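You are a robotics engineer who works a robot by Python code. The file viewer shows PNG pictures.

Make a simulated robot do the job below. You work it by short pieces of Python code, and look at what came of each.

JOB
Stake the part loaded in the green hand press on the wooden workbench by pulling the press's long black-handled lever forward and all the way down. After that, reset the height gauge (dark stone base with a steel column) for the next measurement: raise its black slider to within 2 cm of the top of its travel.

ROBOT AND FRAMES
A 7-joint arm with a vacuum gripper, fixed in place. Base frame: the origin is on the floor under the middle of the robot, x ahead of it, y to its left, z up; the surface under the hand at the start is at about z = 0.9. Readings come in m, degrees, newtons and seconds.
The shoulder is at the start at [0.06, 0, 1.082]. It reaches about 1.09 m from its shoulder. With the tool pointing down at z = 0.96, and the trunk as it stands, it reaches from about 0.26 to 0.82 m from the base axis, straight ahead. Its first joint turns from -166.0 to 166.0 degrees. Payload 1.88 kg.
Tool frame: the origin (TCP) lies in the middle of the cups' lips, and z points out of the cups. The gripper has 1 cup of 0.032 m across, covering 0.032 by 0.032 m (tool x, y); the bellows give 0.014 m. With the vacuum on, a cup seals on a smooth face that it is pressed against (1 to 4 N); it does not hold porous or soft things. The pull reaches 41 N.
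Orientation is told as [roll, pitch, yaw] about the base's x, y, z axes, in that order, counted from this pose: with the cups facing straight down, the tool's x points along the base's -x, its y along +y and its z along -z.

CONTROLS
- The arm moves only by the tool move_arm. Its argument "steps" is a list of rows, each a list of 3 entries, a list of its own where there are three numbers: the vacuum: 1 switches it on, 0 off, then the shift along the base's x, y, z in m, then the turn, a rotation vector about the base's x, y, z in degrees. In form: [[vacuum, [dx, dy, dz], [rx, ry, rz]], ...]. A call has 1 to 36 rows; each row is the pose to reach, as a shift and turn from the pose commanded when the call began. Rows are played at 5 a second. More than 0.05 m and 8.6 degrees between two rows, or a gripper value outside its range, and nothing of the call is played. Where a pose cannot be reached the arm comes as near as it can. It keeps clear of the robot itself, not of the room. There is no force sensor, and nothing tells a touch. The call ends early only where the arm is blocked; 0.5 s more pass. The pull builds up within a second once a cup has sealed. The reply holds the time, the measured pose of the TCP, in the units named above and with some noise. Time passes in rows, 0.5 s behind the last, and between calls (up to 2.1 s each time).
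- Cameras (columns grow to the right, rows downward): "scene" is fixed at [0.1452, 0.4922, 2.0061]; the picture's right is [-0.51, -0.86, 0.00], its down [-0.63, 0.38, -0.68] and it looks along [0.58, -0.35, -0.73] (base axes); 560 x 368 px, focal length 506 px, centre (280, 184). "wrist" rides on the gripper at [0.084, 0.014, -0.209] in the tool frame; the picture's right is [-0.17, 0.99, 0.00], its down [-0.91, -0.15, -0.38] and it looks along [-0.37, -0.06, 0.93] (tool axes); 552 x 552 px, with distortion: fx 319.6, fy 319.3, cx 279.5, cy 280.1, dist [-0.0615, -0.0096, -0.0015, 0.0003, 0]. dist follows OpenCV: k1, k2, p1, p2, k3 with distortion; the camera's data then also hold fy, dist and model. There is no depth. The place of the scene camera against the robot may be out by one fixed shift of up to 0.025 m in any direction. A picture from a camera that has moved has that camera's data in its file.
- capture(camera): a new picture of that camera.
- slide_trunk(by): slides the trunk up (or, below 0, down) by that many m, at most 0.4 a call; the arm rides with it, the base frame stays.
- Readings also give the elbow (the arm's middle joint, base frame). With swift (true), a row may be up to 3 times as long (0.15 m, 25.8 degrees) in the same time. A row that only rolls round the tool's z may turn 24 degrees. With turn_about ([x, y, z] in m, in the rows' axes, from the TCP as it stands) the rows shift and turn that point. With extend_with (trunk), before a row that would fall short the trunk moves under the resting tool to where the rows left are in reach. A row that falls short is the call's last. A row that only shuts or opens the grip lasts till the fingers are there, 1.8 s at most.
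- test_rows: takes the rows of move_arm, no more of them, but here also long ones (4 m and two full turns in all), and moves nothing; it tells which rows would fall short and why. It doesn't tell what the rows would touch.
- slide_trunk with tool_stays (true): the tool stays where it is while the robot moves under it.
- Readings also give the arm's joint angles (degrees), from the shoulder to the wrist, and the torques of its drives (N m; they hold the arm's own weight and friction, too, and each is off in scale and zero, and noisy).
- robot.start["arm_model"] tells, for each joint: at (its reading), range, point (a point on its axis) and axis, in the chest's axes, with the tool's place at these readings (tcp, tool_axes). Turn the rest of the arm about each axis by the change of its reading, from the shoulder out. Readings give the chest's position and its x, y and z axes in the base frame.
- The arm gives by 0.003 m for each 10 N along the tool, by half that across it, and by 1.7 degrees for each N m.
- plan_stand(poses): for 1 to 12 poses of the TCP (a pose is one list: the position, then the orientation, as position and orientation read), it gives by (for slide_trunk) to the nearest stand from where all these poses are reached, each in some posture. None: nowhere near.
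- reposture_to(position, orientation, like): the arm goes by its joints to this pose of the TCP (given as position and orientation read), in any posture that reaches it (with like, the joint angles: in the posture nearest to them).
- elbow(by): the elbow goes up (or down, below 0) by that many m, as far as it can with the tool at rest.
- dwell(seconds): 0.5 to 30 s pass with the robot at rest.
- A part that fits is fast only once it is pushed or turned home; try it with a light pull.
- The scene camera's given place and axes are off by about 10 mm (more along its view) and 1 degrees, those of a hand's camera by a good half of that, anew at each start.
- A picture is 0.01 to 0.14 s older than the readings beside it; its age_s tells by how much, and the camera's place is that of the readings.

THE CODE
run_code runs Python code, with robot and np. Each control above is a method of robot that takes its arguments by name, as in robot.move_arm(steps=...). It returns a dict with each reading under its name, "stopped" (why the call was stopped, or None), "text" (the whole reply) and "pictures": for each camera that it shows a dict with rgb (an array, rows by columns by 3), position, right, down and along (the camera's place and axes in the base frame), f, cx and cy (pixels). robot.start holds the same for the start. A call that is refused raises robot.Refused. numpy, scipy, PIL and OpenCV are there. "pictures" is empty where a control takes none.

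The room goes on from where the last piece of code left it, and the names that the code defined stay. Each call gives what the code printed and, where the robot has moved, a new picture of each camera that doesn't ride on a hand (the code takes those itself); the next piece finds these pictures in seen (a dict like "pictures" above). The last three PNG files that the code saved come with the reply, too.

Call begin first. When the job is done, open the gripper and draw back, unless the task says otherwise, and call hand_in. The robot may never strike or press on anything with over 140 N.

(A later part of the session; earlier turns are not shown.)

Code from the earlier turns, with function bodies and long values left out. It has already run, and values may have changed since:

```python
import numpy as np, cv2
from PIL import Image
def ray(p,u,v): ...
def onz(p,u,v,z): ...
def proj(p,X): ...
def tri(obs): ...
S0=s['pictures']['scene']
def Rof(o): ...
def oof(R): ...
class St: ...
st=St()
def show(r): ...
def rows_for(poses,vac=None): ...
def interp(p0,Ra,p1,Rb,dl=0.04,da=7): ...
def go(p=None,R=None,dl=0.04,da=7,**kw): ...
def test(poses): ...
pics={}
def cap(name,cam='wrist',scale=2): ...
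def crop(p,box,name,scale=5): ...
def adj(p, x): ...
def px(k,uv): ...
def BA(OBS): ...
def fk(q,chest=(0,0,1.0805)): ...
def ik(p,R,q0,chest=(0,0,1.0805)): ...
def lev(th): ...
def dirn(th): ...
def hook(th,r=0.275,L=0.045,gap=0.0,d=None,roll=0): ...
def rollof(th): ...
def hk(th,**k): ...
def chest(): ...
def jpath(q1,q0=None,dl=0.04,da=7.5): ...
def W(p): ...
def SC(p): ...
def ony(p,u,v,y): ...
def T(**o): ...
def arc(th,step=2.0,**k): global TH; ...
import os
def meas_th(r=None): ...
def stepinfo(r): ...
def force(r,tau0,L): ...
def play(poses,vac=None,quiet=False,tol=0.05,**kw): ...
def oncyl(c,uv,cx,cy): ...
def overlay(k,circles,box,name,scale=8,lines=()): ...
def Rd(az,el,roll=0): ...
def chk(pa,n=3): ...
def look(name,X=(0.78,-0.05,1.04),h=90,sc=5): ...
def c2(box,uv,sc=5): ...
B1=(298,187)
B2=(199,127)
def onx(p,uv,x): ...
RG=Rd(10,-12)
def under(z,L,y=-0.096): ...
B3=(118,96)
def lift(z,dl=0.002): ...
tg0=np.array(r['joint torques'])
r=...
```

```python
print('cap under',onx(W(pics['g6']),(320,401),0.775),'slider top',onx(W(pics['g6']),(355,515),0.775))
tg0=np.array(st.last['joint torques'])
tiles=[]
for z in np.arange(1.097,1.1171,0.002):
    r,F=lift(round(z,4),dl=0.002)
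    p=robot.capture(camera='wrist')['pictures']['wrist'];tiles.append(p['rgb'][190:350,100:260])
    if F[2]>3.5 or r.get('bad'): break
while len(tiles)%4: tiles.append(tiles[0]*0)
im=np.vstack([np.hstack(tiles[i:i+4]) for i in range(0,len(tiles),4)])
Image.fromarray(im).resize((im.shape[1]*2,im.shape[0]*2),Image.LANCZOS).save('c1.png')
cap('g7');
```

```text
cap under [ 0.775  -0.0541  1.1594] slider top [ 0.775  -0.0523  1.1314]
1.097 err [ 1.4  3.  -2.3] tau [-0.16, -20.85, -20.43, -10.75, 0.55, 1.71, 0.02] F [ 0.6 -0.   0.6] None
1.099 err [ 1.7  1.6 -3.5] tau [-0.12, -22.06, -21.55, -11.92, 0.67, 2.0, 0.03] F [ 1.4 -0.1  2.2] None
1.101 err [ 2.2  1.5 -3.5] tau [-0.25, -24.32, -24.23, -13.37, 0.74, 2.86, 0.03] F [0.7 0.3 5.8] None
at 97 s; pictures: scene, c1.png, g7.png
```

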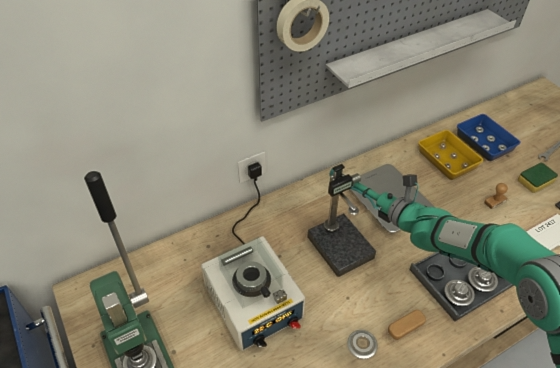

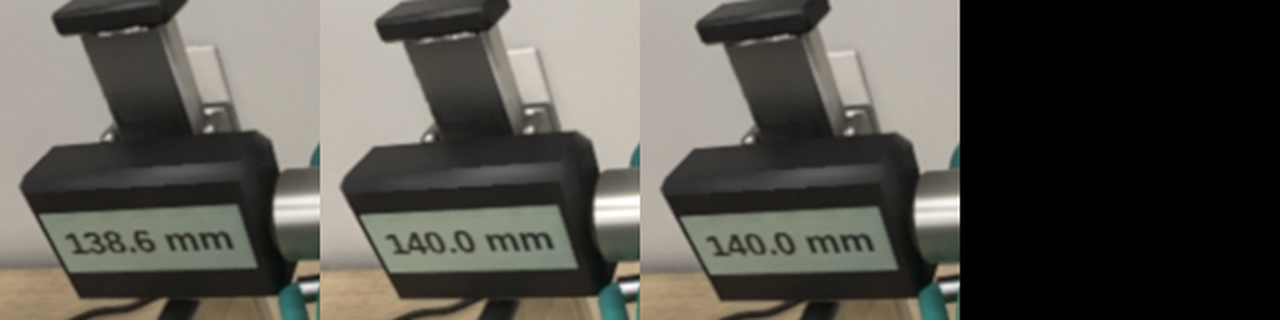

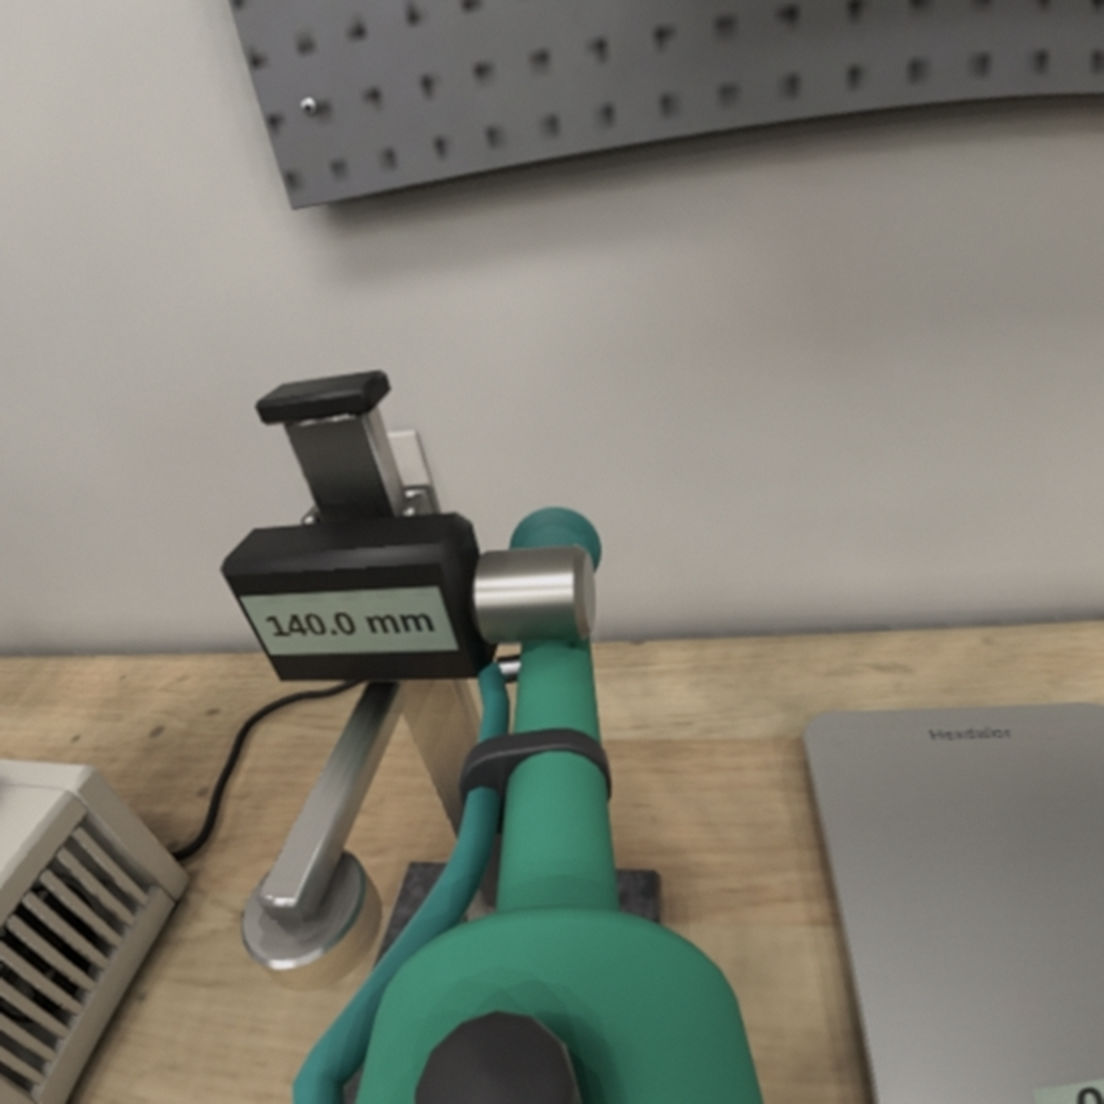

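```python
r,F=lift(1.090,dl=0.003);cap('g8')
r,F=lift(1.075,dl=0.004)
st.last=robot.dwell(seconds=3);cap('g9');
```

```text
1.09 err [1.6 3.4 0.3] tau [0.55, -17.61, -17.7, -7.9, 0.11, 0.72, 0.09] F [-1.2 -0.7 -3.7] None
1.075 err [ 1.2  2.8 -0.6] tau [0.75, -18.17, -17.37, -7.69, 0.22, 0.7, 0.04] F [-3.4 -0.8 -3.2] None
at 103 s; pictures: scene, g8.png, g9.png
```

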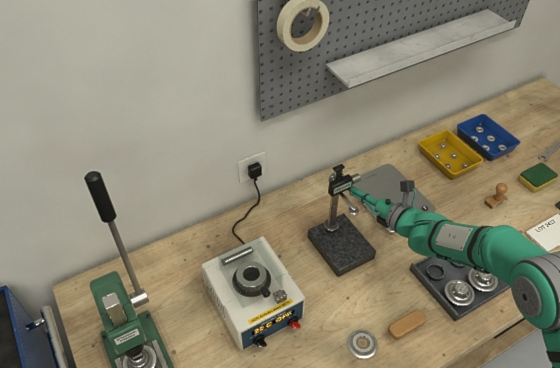

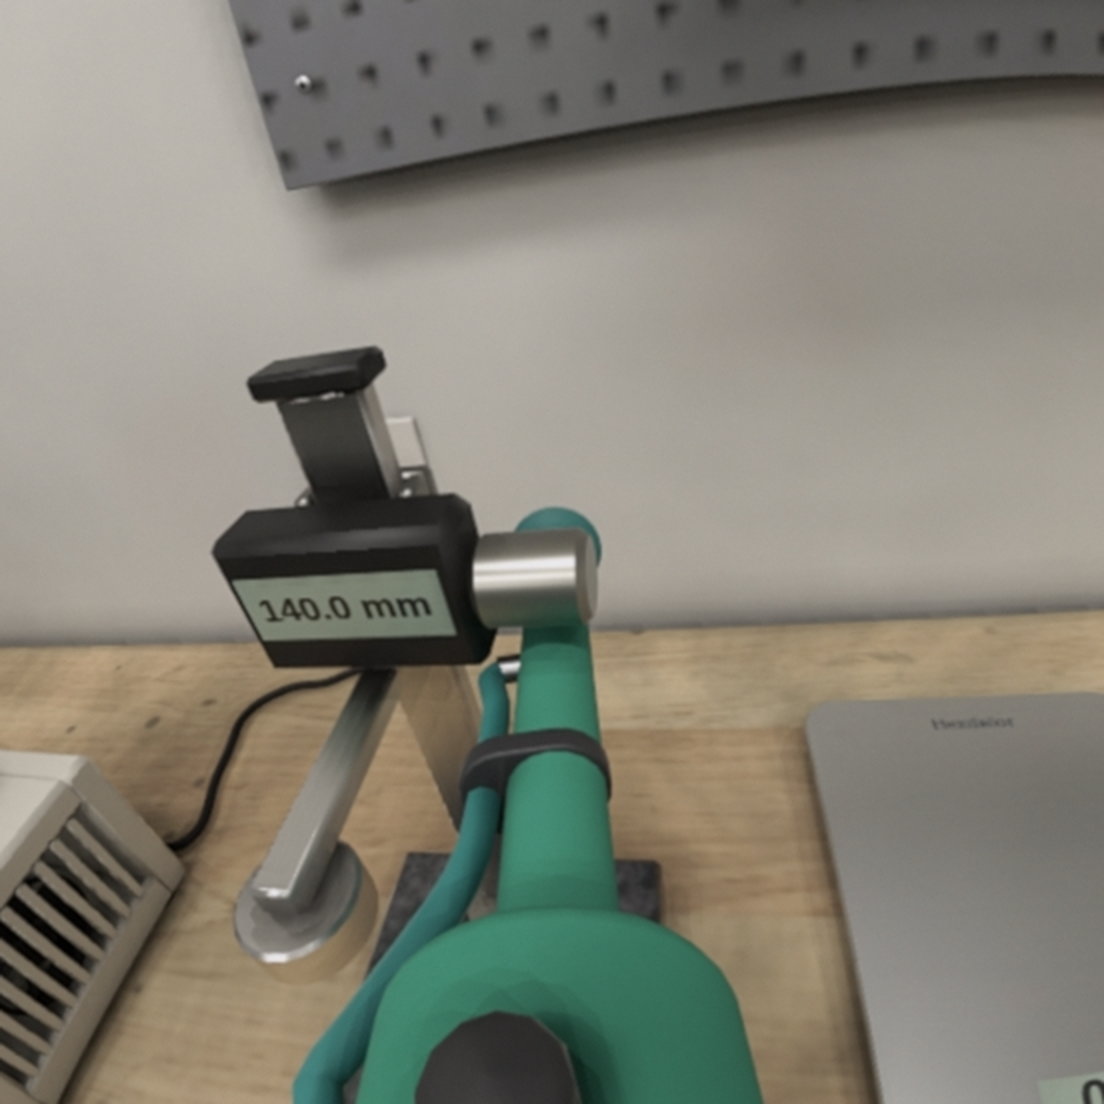

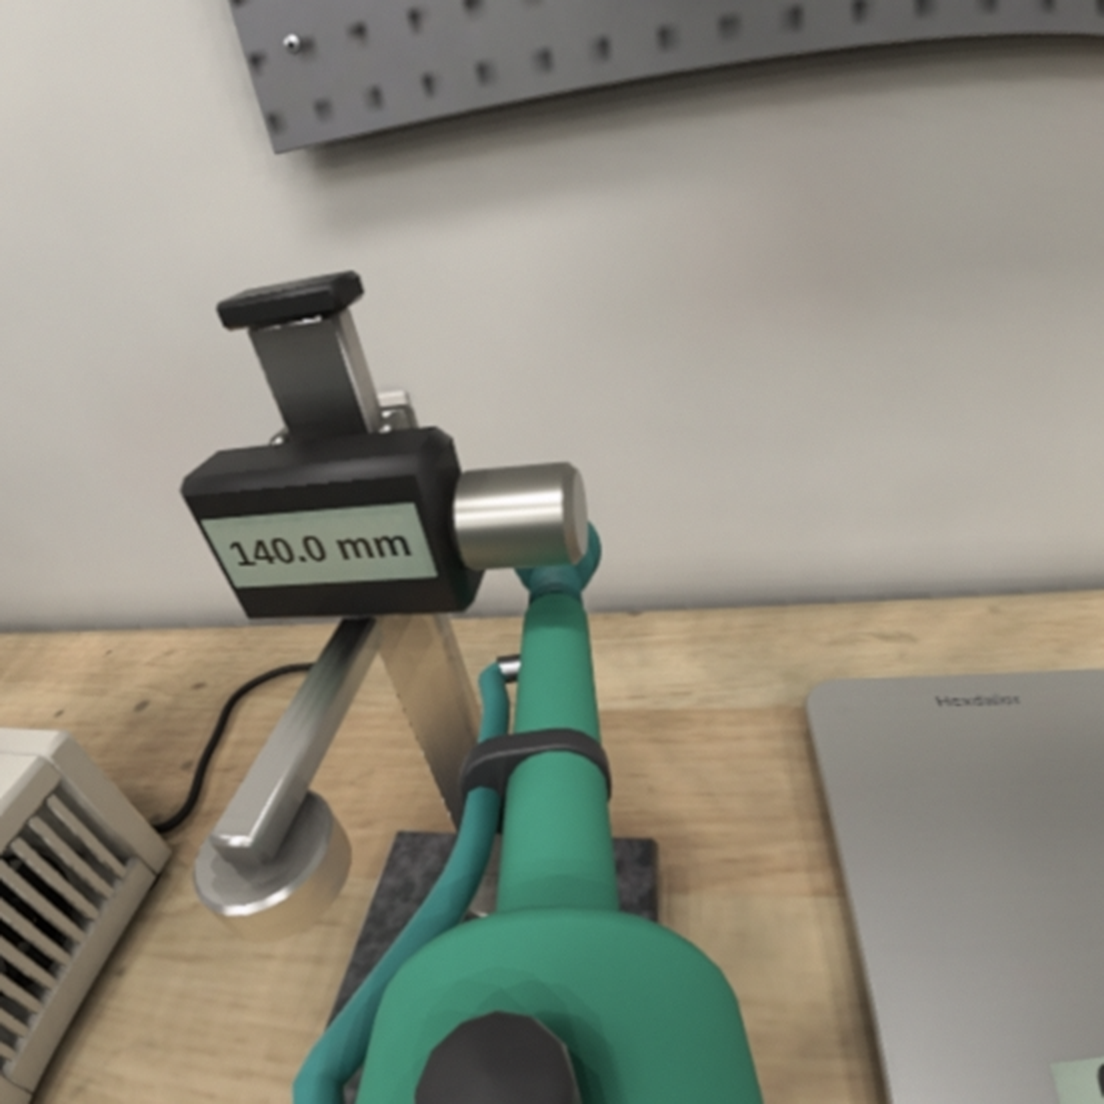

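```python
pa=interp(st.p,st.R,under(1.073,-0.08,y=-0.099),RG,dl=0.012)
pa+=interp(*pa[-1],np.array([0.62,-0.13,1.22]),Rd(25,-12),dl=0.03)
r=chk(pa,4)
if 'every row' in r['text']:
    play(pa,vac=0)
    st.last=robot.dwell(seconds=5)
    look('g10',X=(0.76,-0.05,1.12),h=60,sc=6)
    e=robot.capture(camera='scene')['pictures']['scene']['rgb']
    Image.fromarray(np.vstack([S0['rgb'],e])).resize((1120,1472),Image.LANCZOS).save('cmp.png')
```

```text
0 [ 0.8231 -0.0869  1.0623] [ 16.   5.  46.  85. 126.  48.  15.] 0.0 wrist [ 0.5283 -0.1388  1.126 ]
4 [ 0.778  -0.0955  1.0714] [ 19.  -1.  48.  92. 123.  51.  14.] 0.0 wrist [ 0.4833 -0.1474  1.1351]
8 [ 0.733  -0.104   1.0805] [ 22.  -8.  48.  99. 119.  54.  15.] 0.0 wrist [ 0.4382 -0.1559  1.1442]
12 [ 0.6879 -0.1126  1.0896] [ 26. -14.  48. 106. 114.  56.  15.] 0.0 wrist [ 0.3932 -0.1645  1.1533]
16 [ 0.6336 -0.1265  1.1939] [ 39. -17.  37. 106.  78.  70.  36.] 0.0 wrist [ 0.356  -0.2386  1.2576]
17 [ 0.62 -0.13  1.22] [ 42. -16.  34. 105.  71.  75.  38.] 0.0 wrist [ 0.3487 -0.2564  1.2836]
every row is in reach
t 107.8 pos [0.6224, -0.1272, 1.2172] ori [0.7, 78.1, -154.5] stopped None
  q [41.1, -16.6, 33.9, 104.9, 71.7, 74.7, 38.7] tau [1.01, -9.01, -13.92, -8.57, 0.53, 0.73, 0.04] elbow [0.0904, -0.0235, 1.452] trunk [-0.531, 0.059]
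  err mm [ 2.4  2.8 -2.8] ang 0.26
g10 box (214, 214, 334, 334)
at 113 s; pictures: scene, g10.png, g10c.png, cmp.png
```

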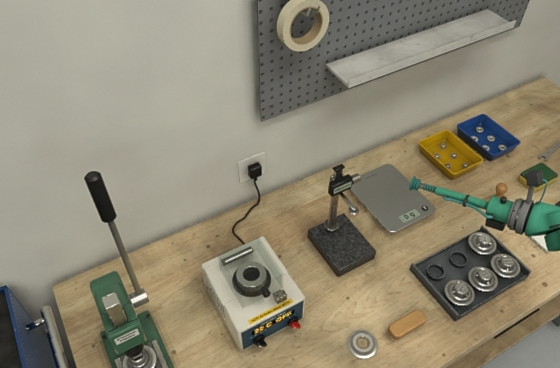

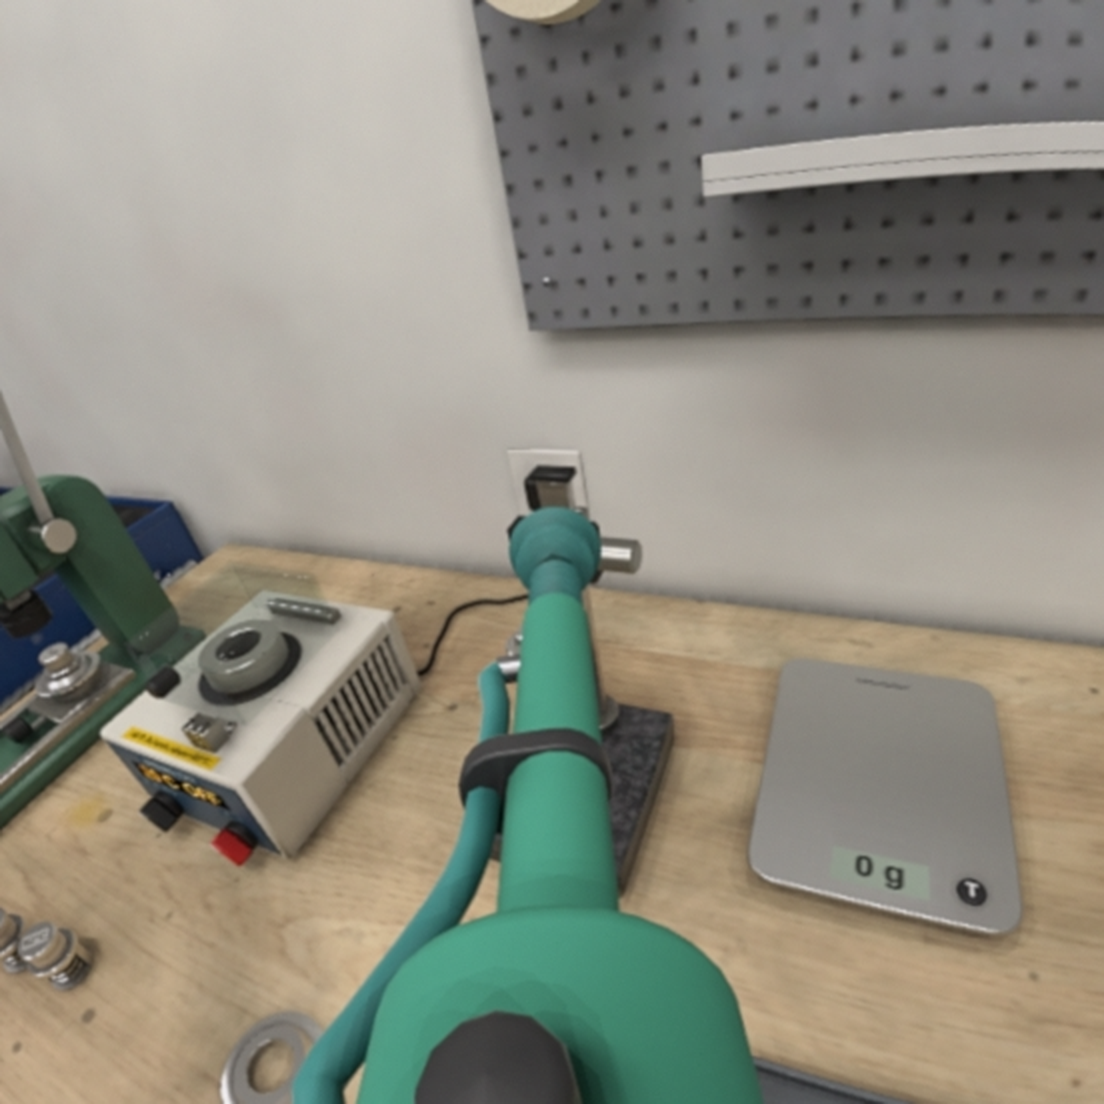

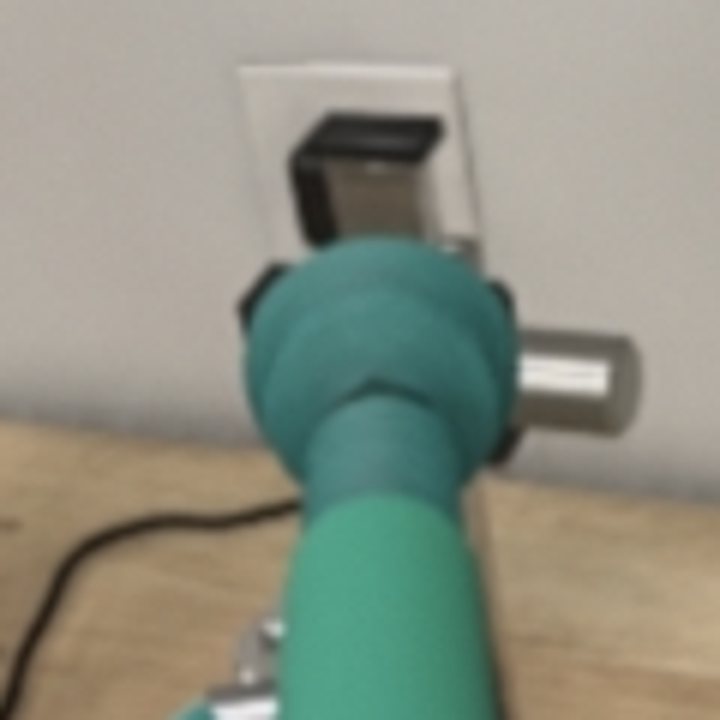

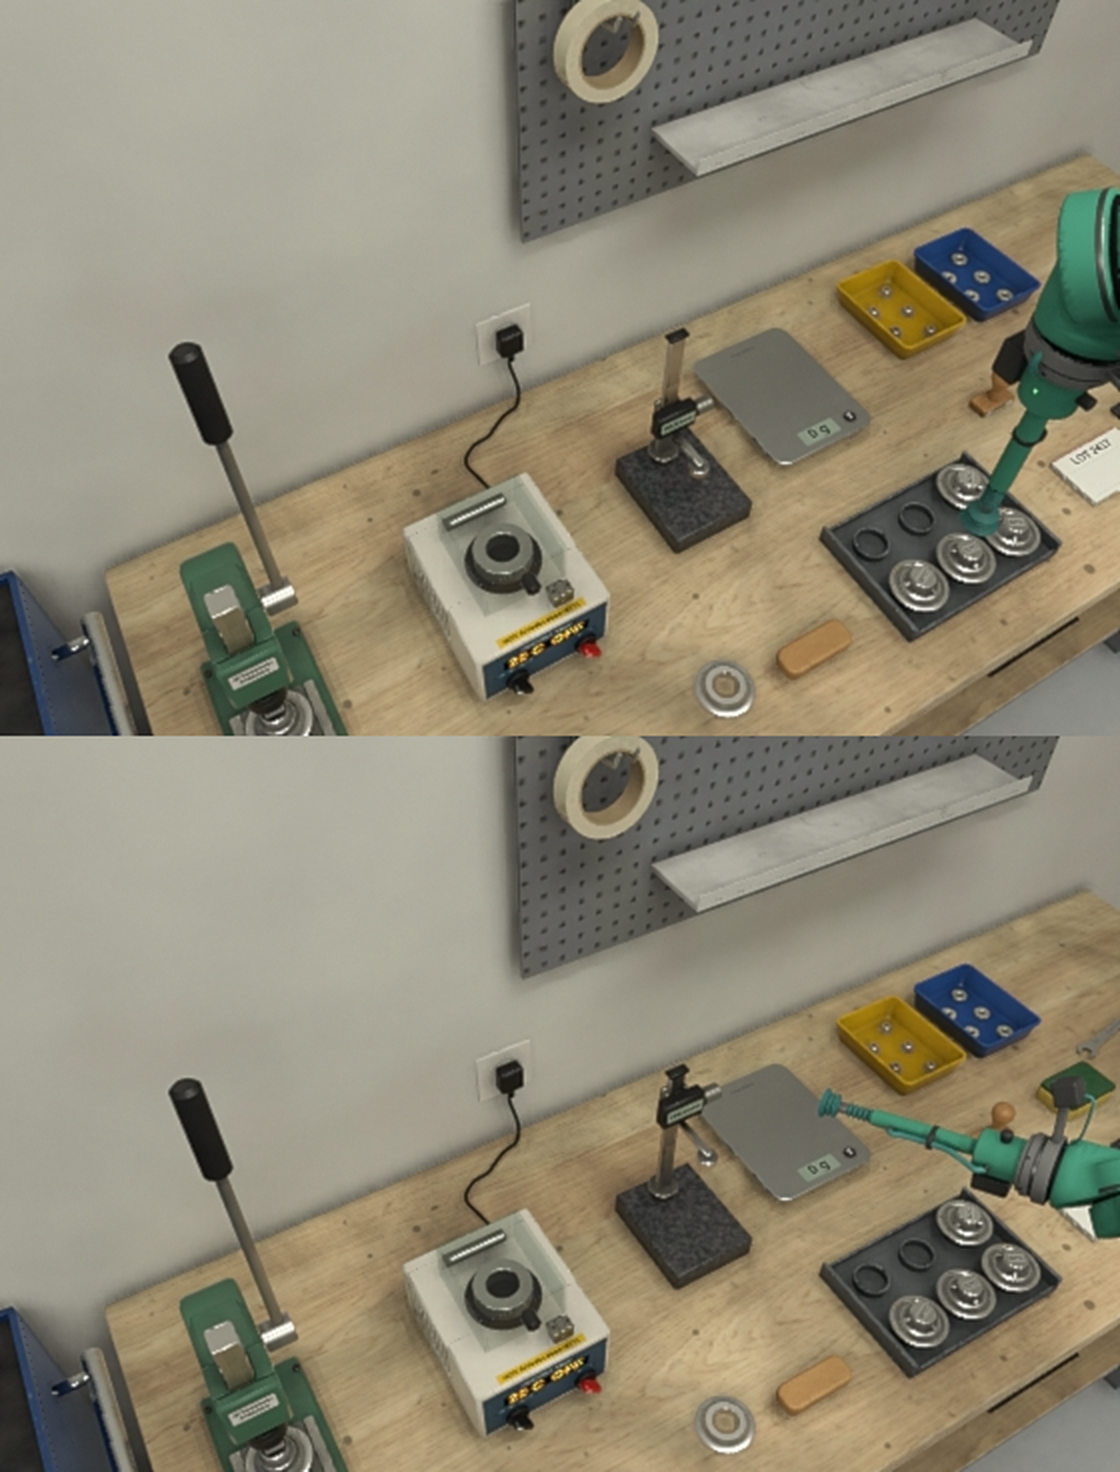

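```python
go([0.60,-0.19,1.19],dl=0.02)
look('g11',X=(0.76,-0.05,1.12),h=50,sc=7); os.remove('g11.png')
```

```text
t 114.0 pos [0.6017, -0.1876, 1.1885] ori [0.6, 78.2, -154.6] stopped None
  q [49.2, -11.2, 35.5, 101.2, 65.4, 83.3, 32.1] tau [0.23, -11.65, -15.0, -8.1, 0.62, 0.64, 0.09] elbow [0.1121, -0.0587, 1.4455] trunk [-0.527, 0.063]
  err mm [ 1.7  2.4 -1.5] ang 0.3
g11 box (186, 195, 286, 295)
at 114 s; pictures: scene, g11c.png
```

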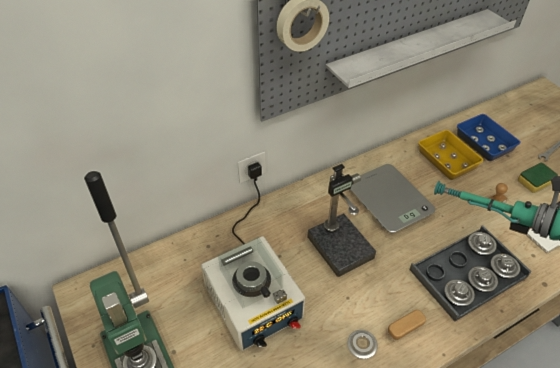

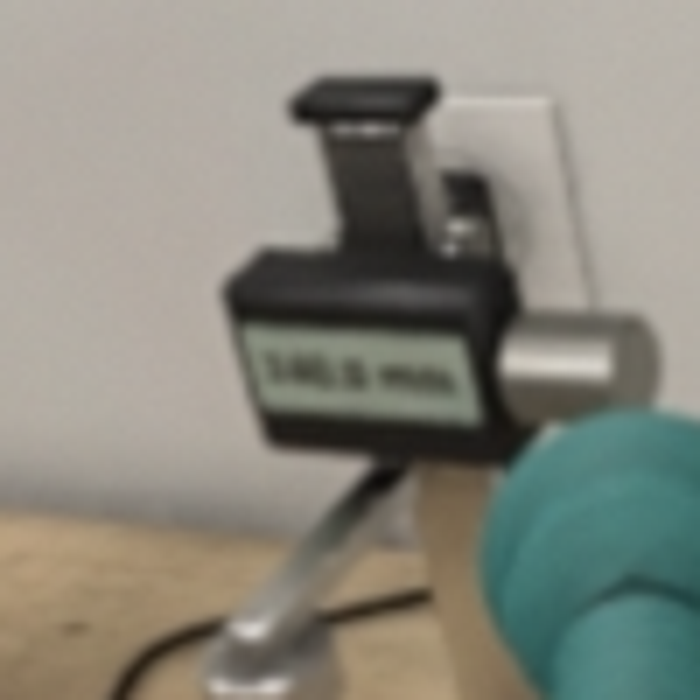

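Request:
hand_in()

```text
Handed in.
```

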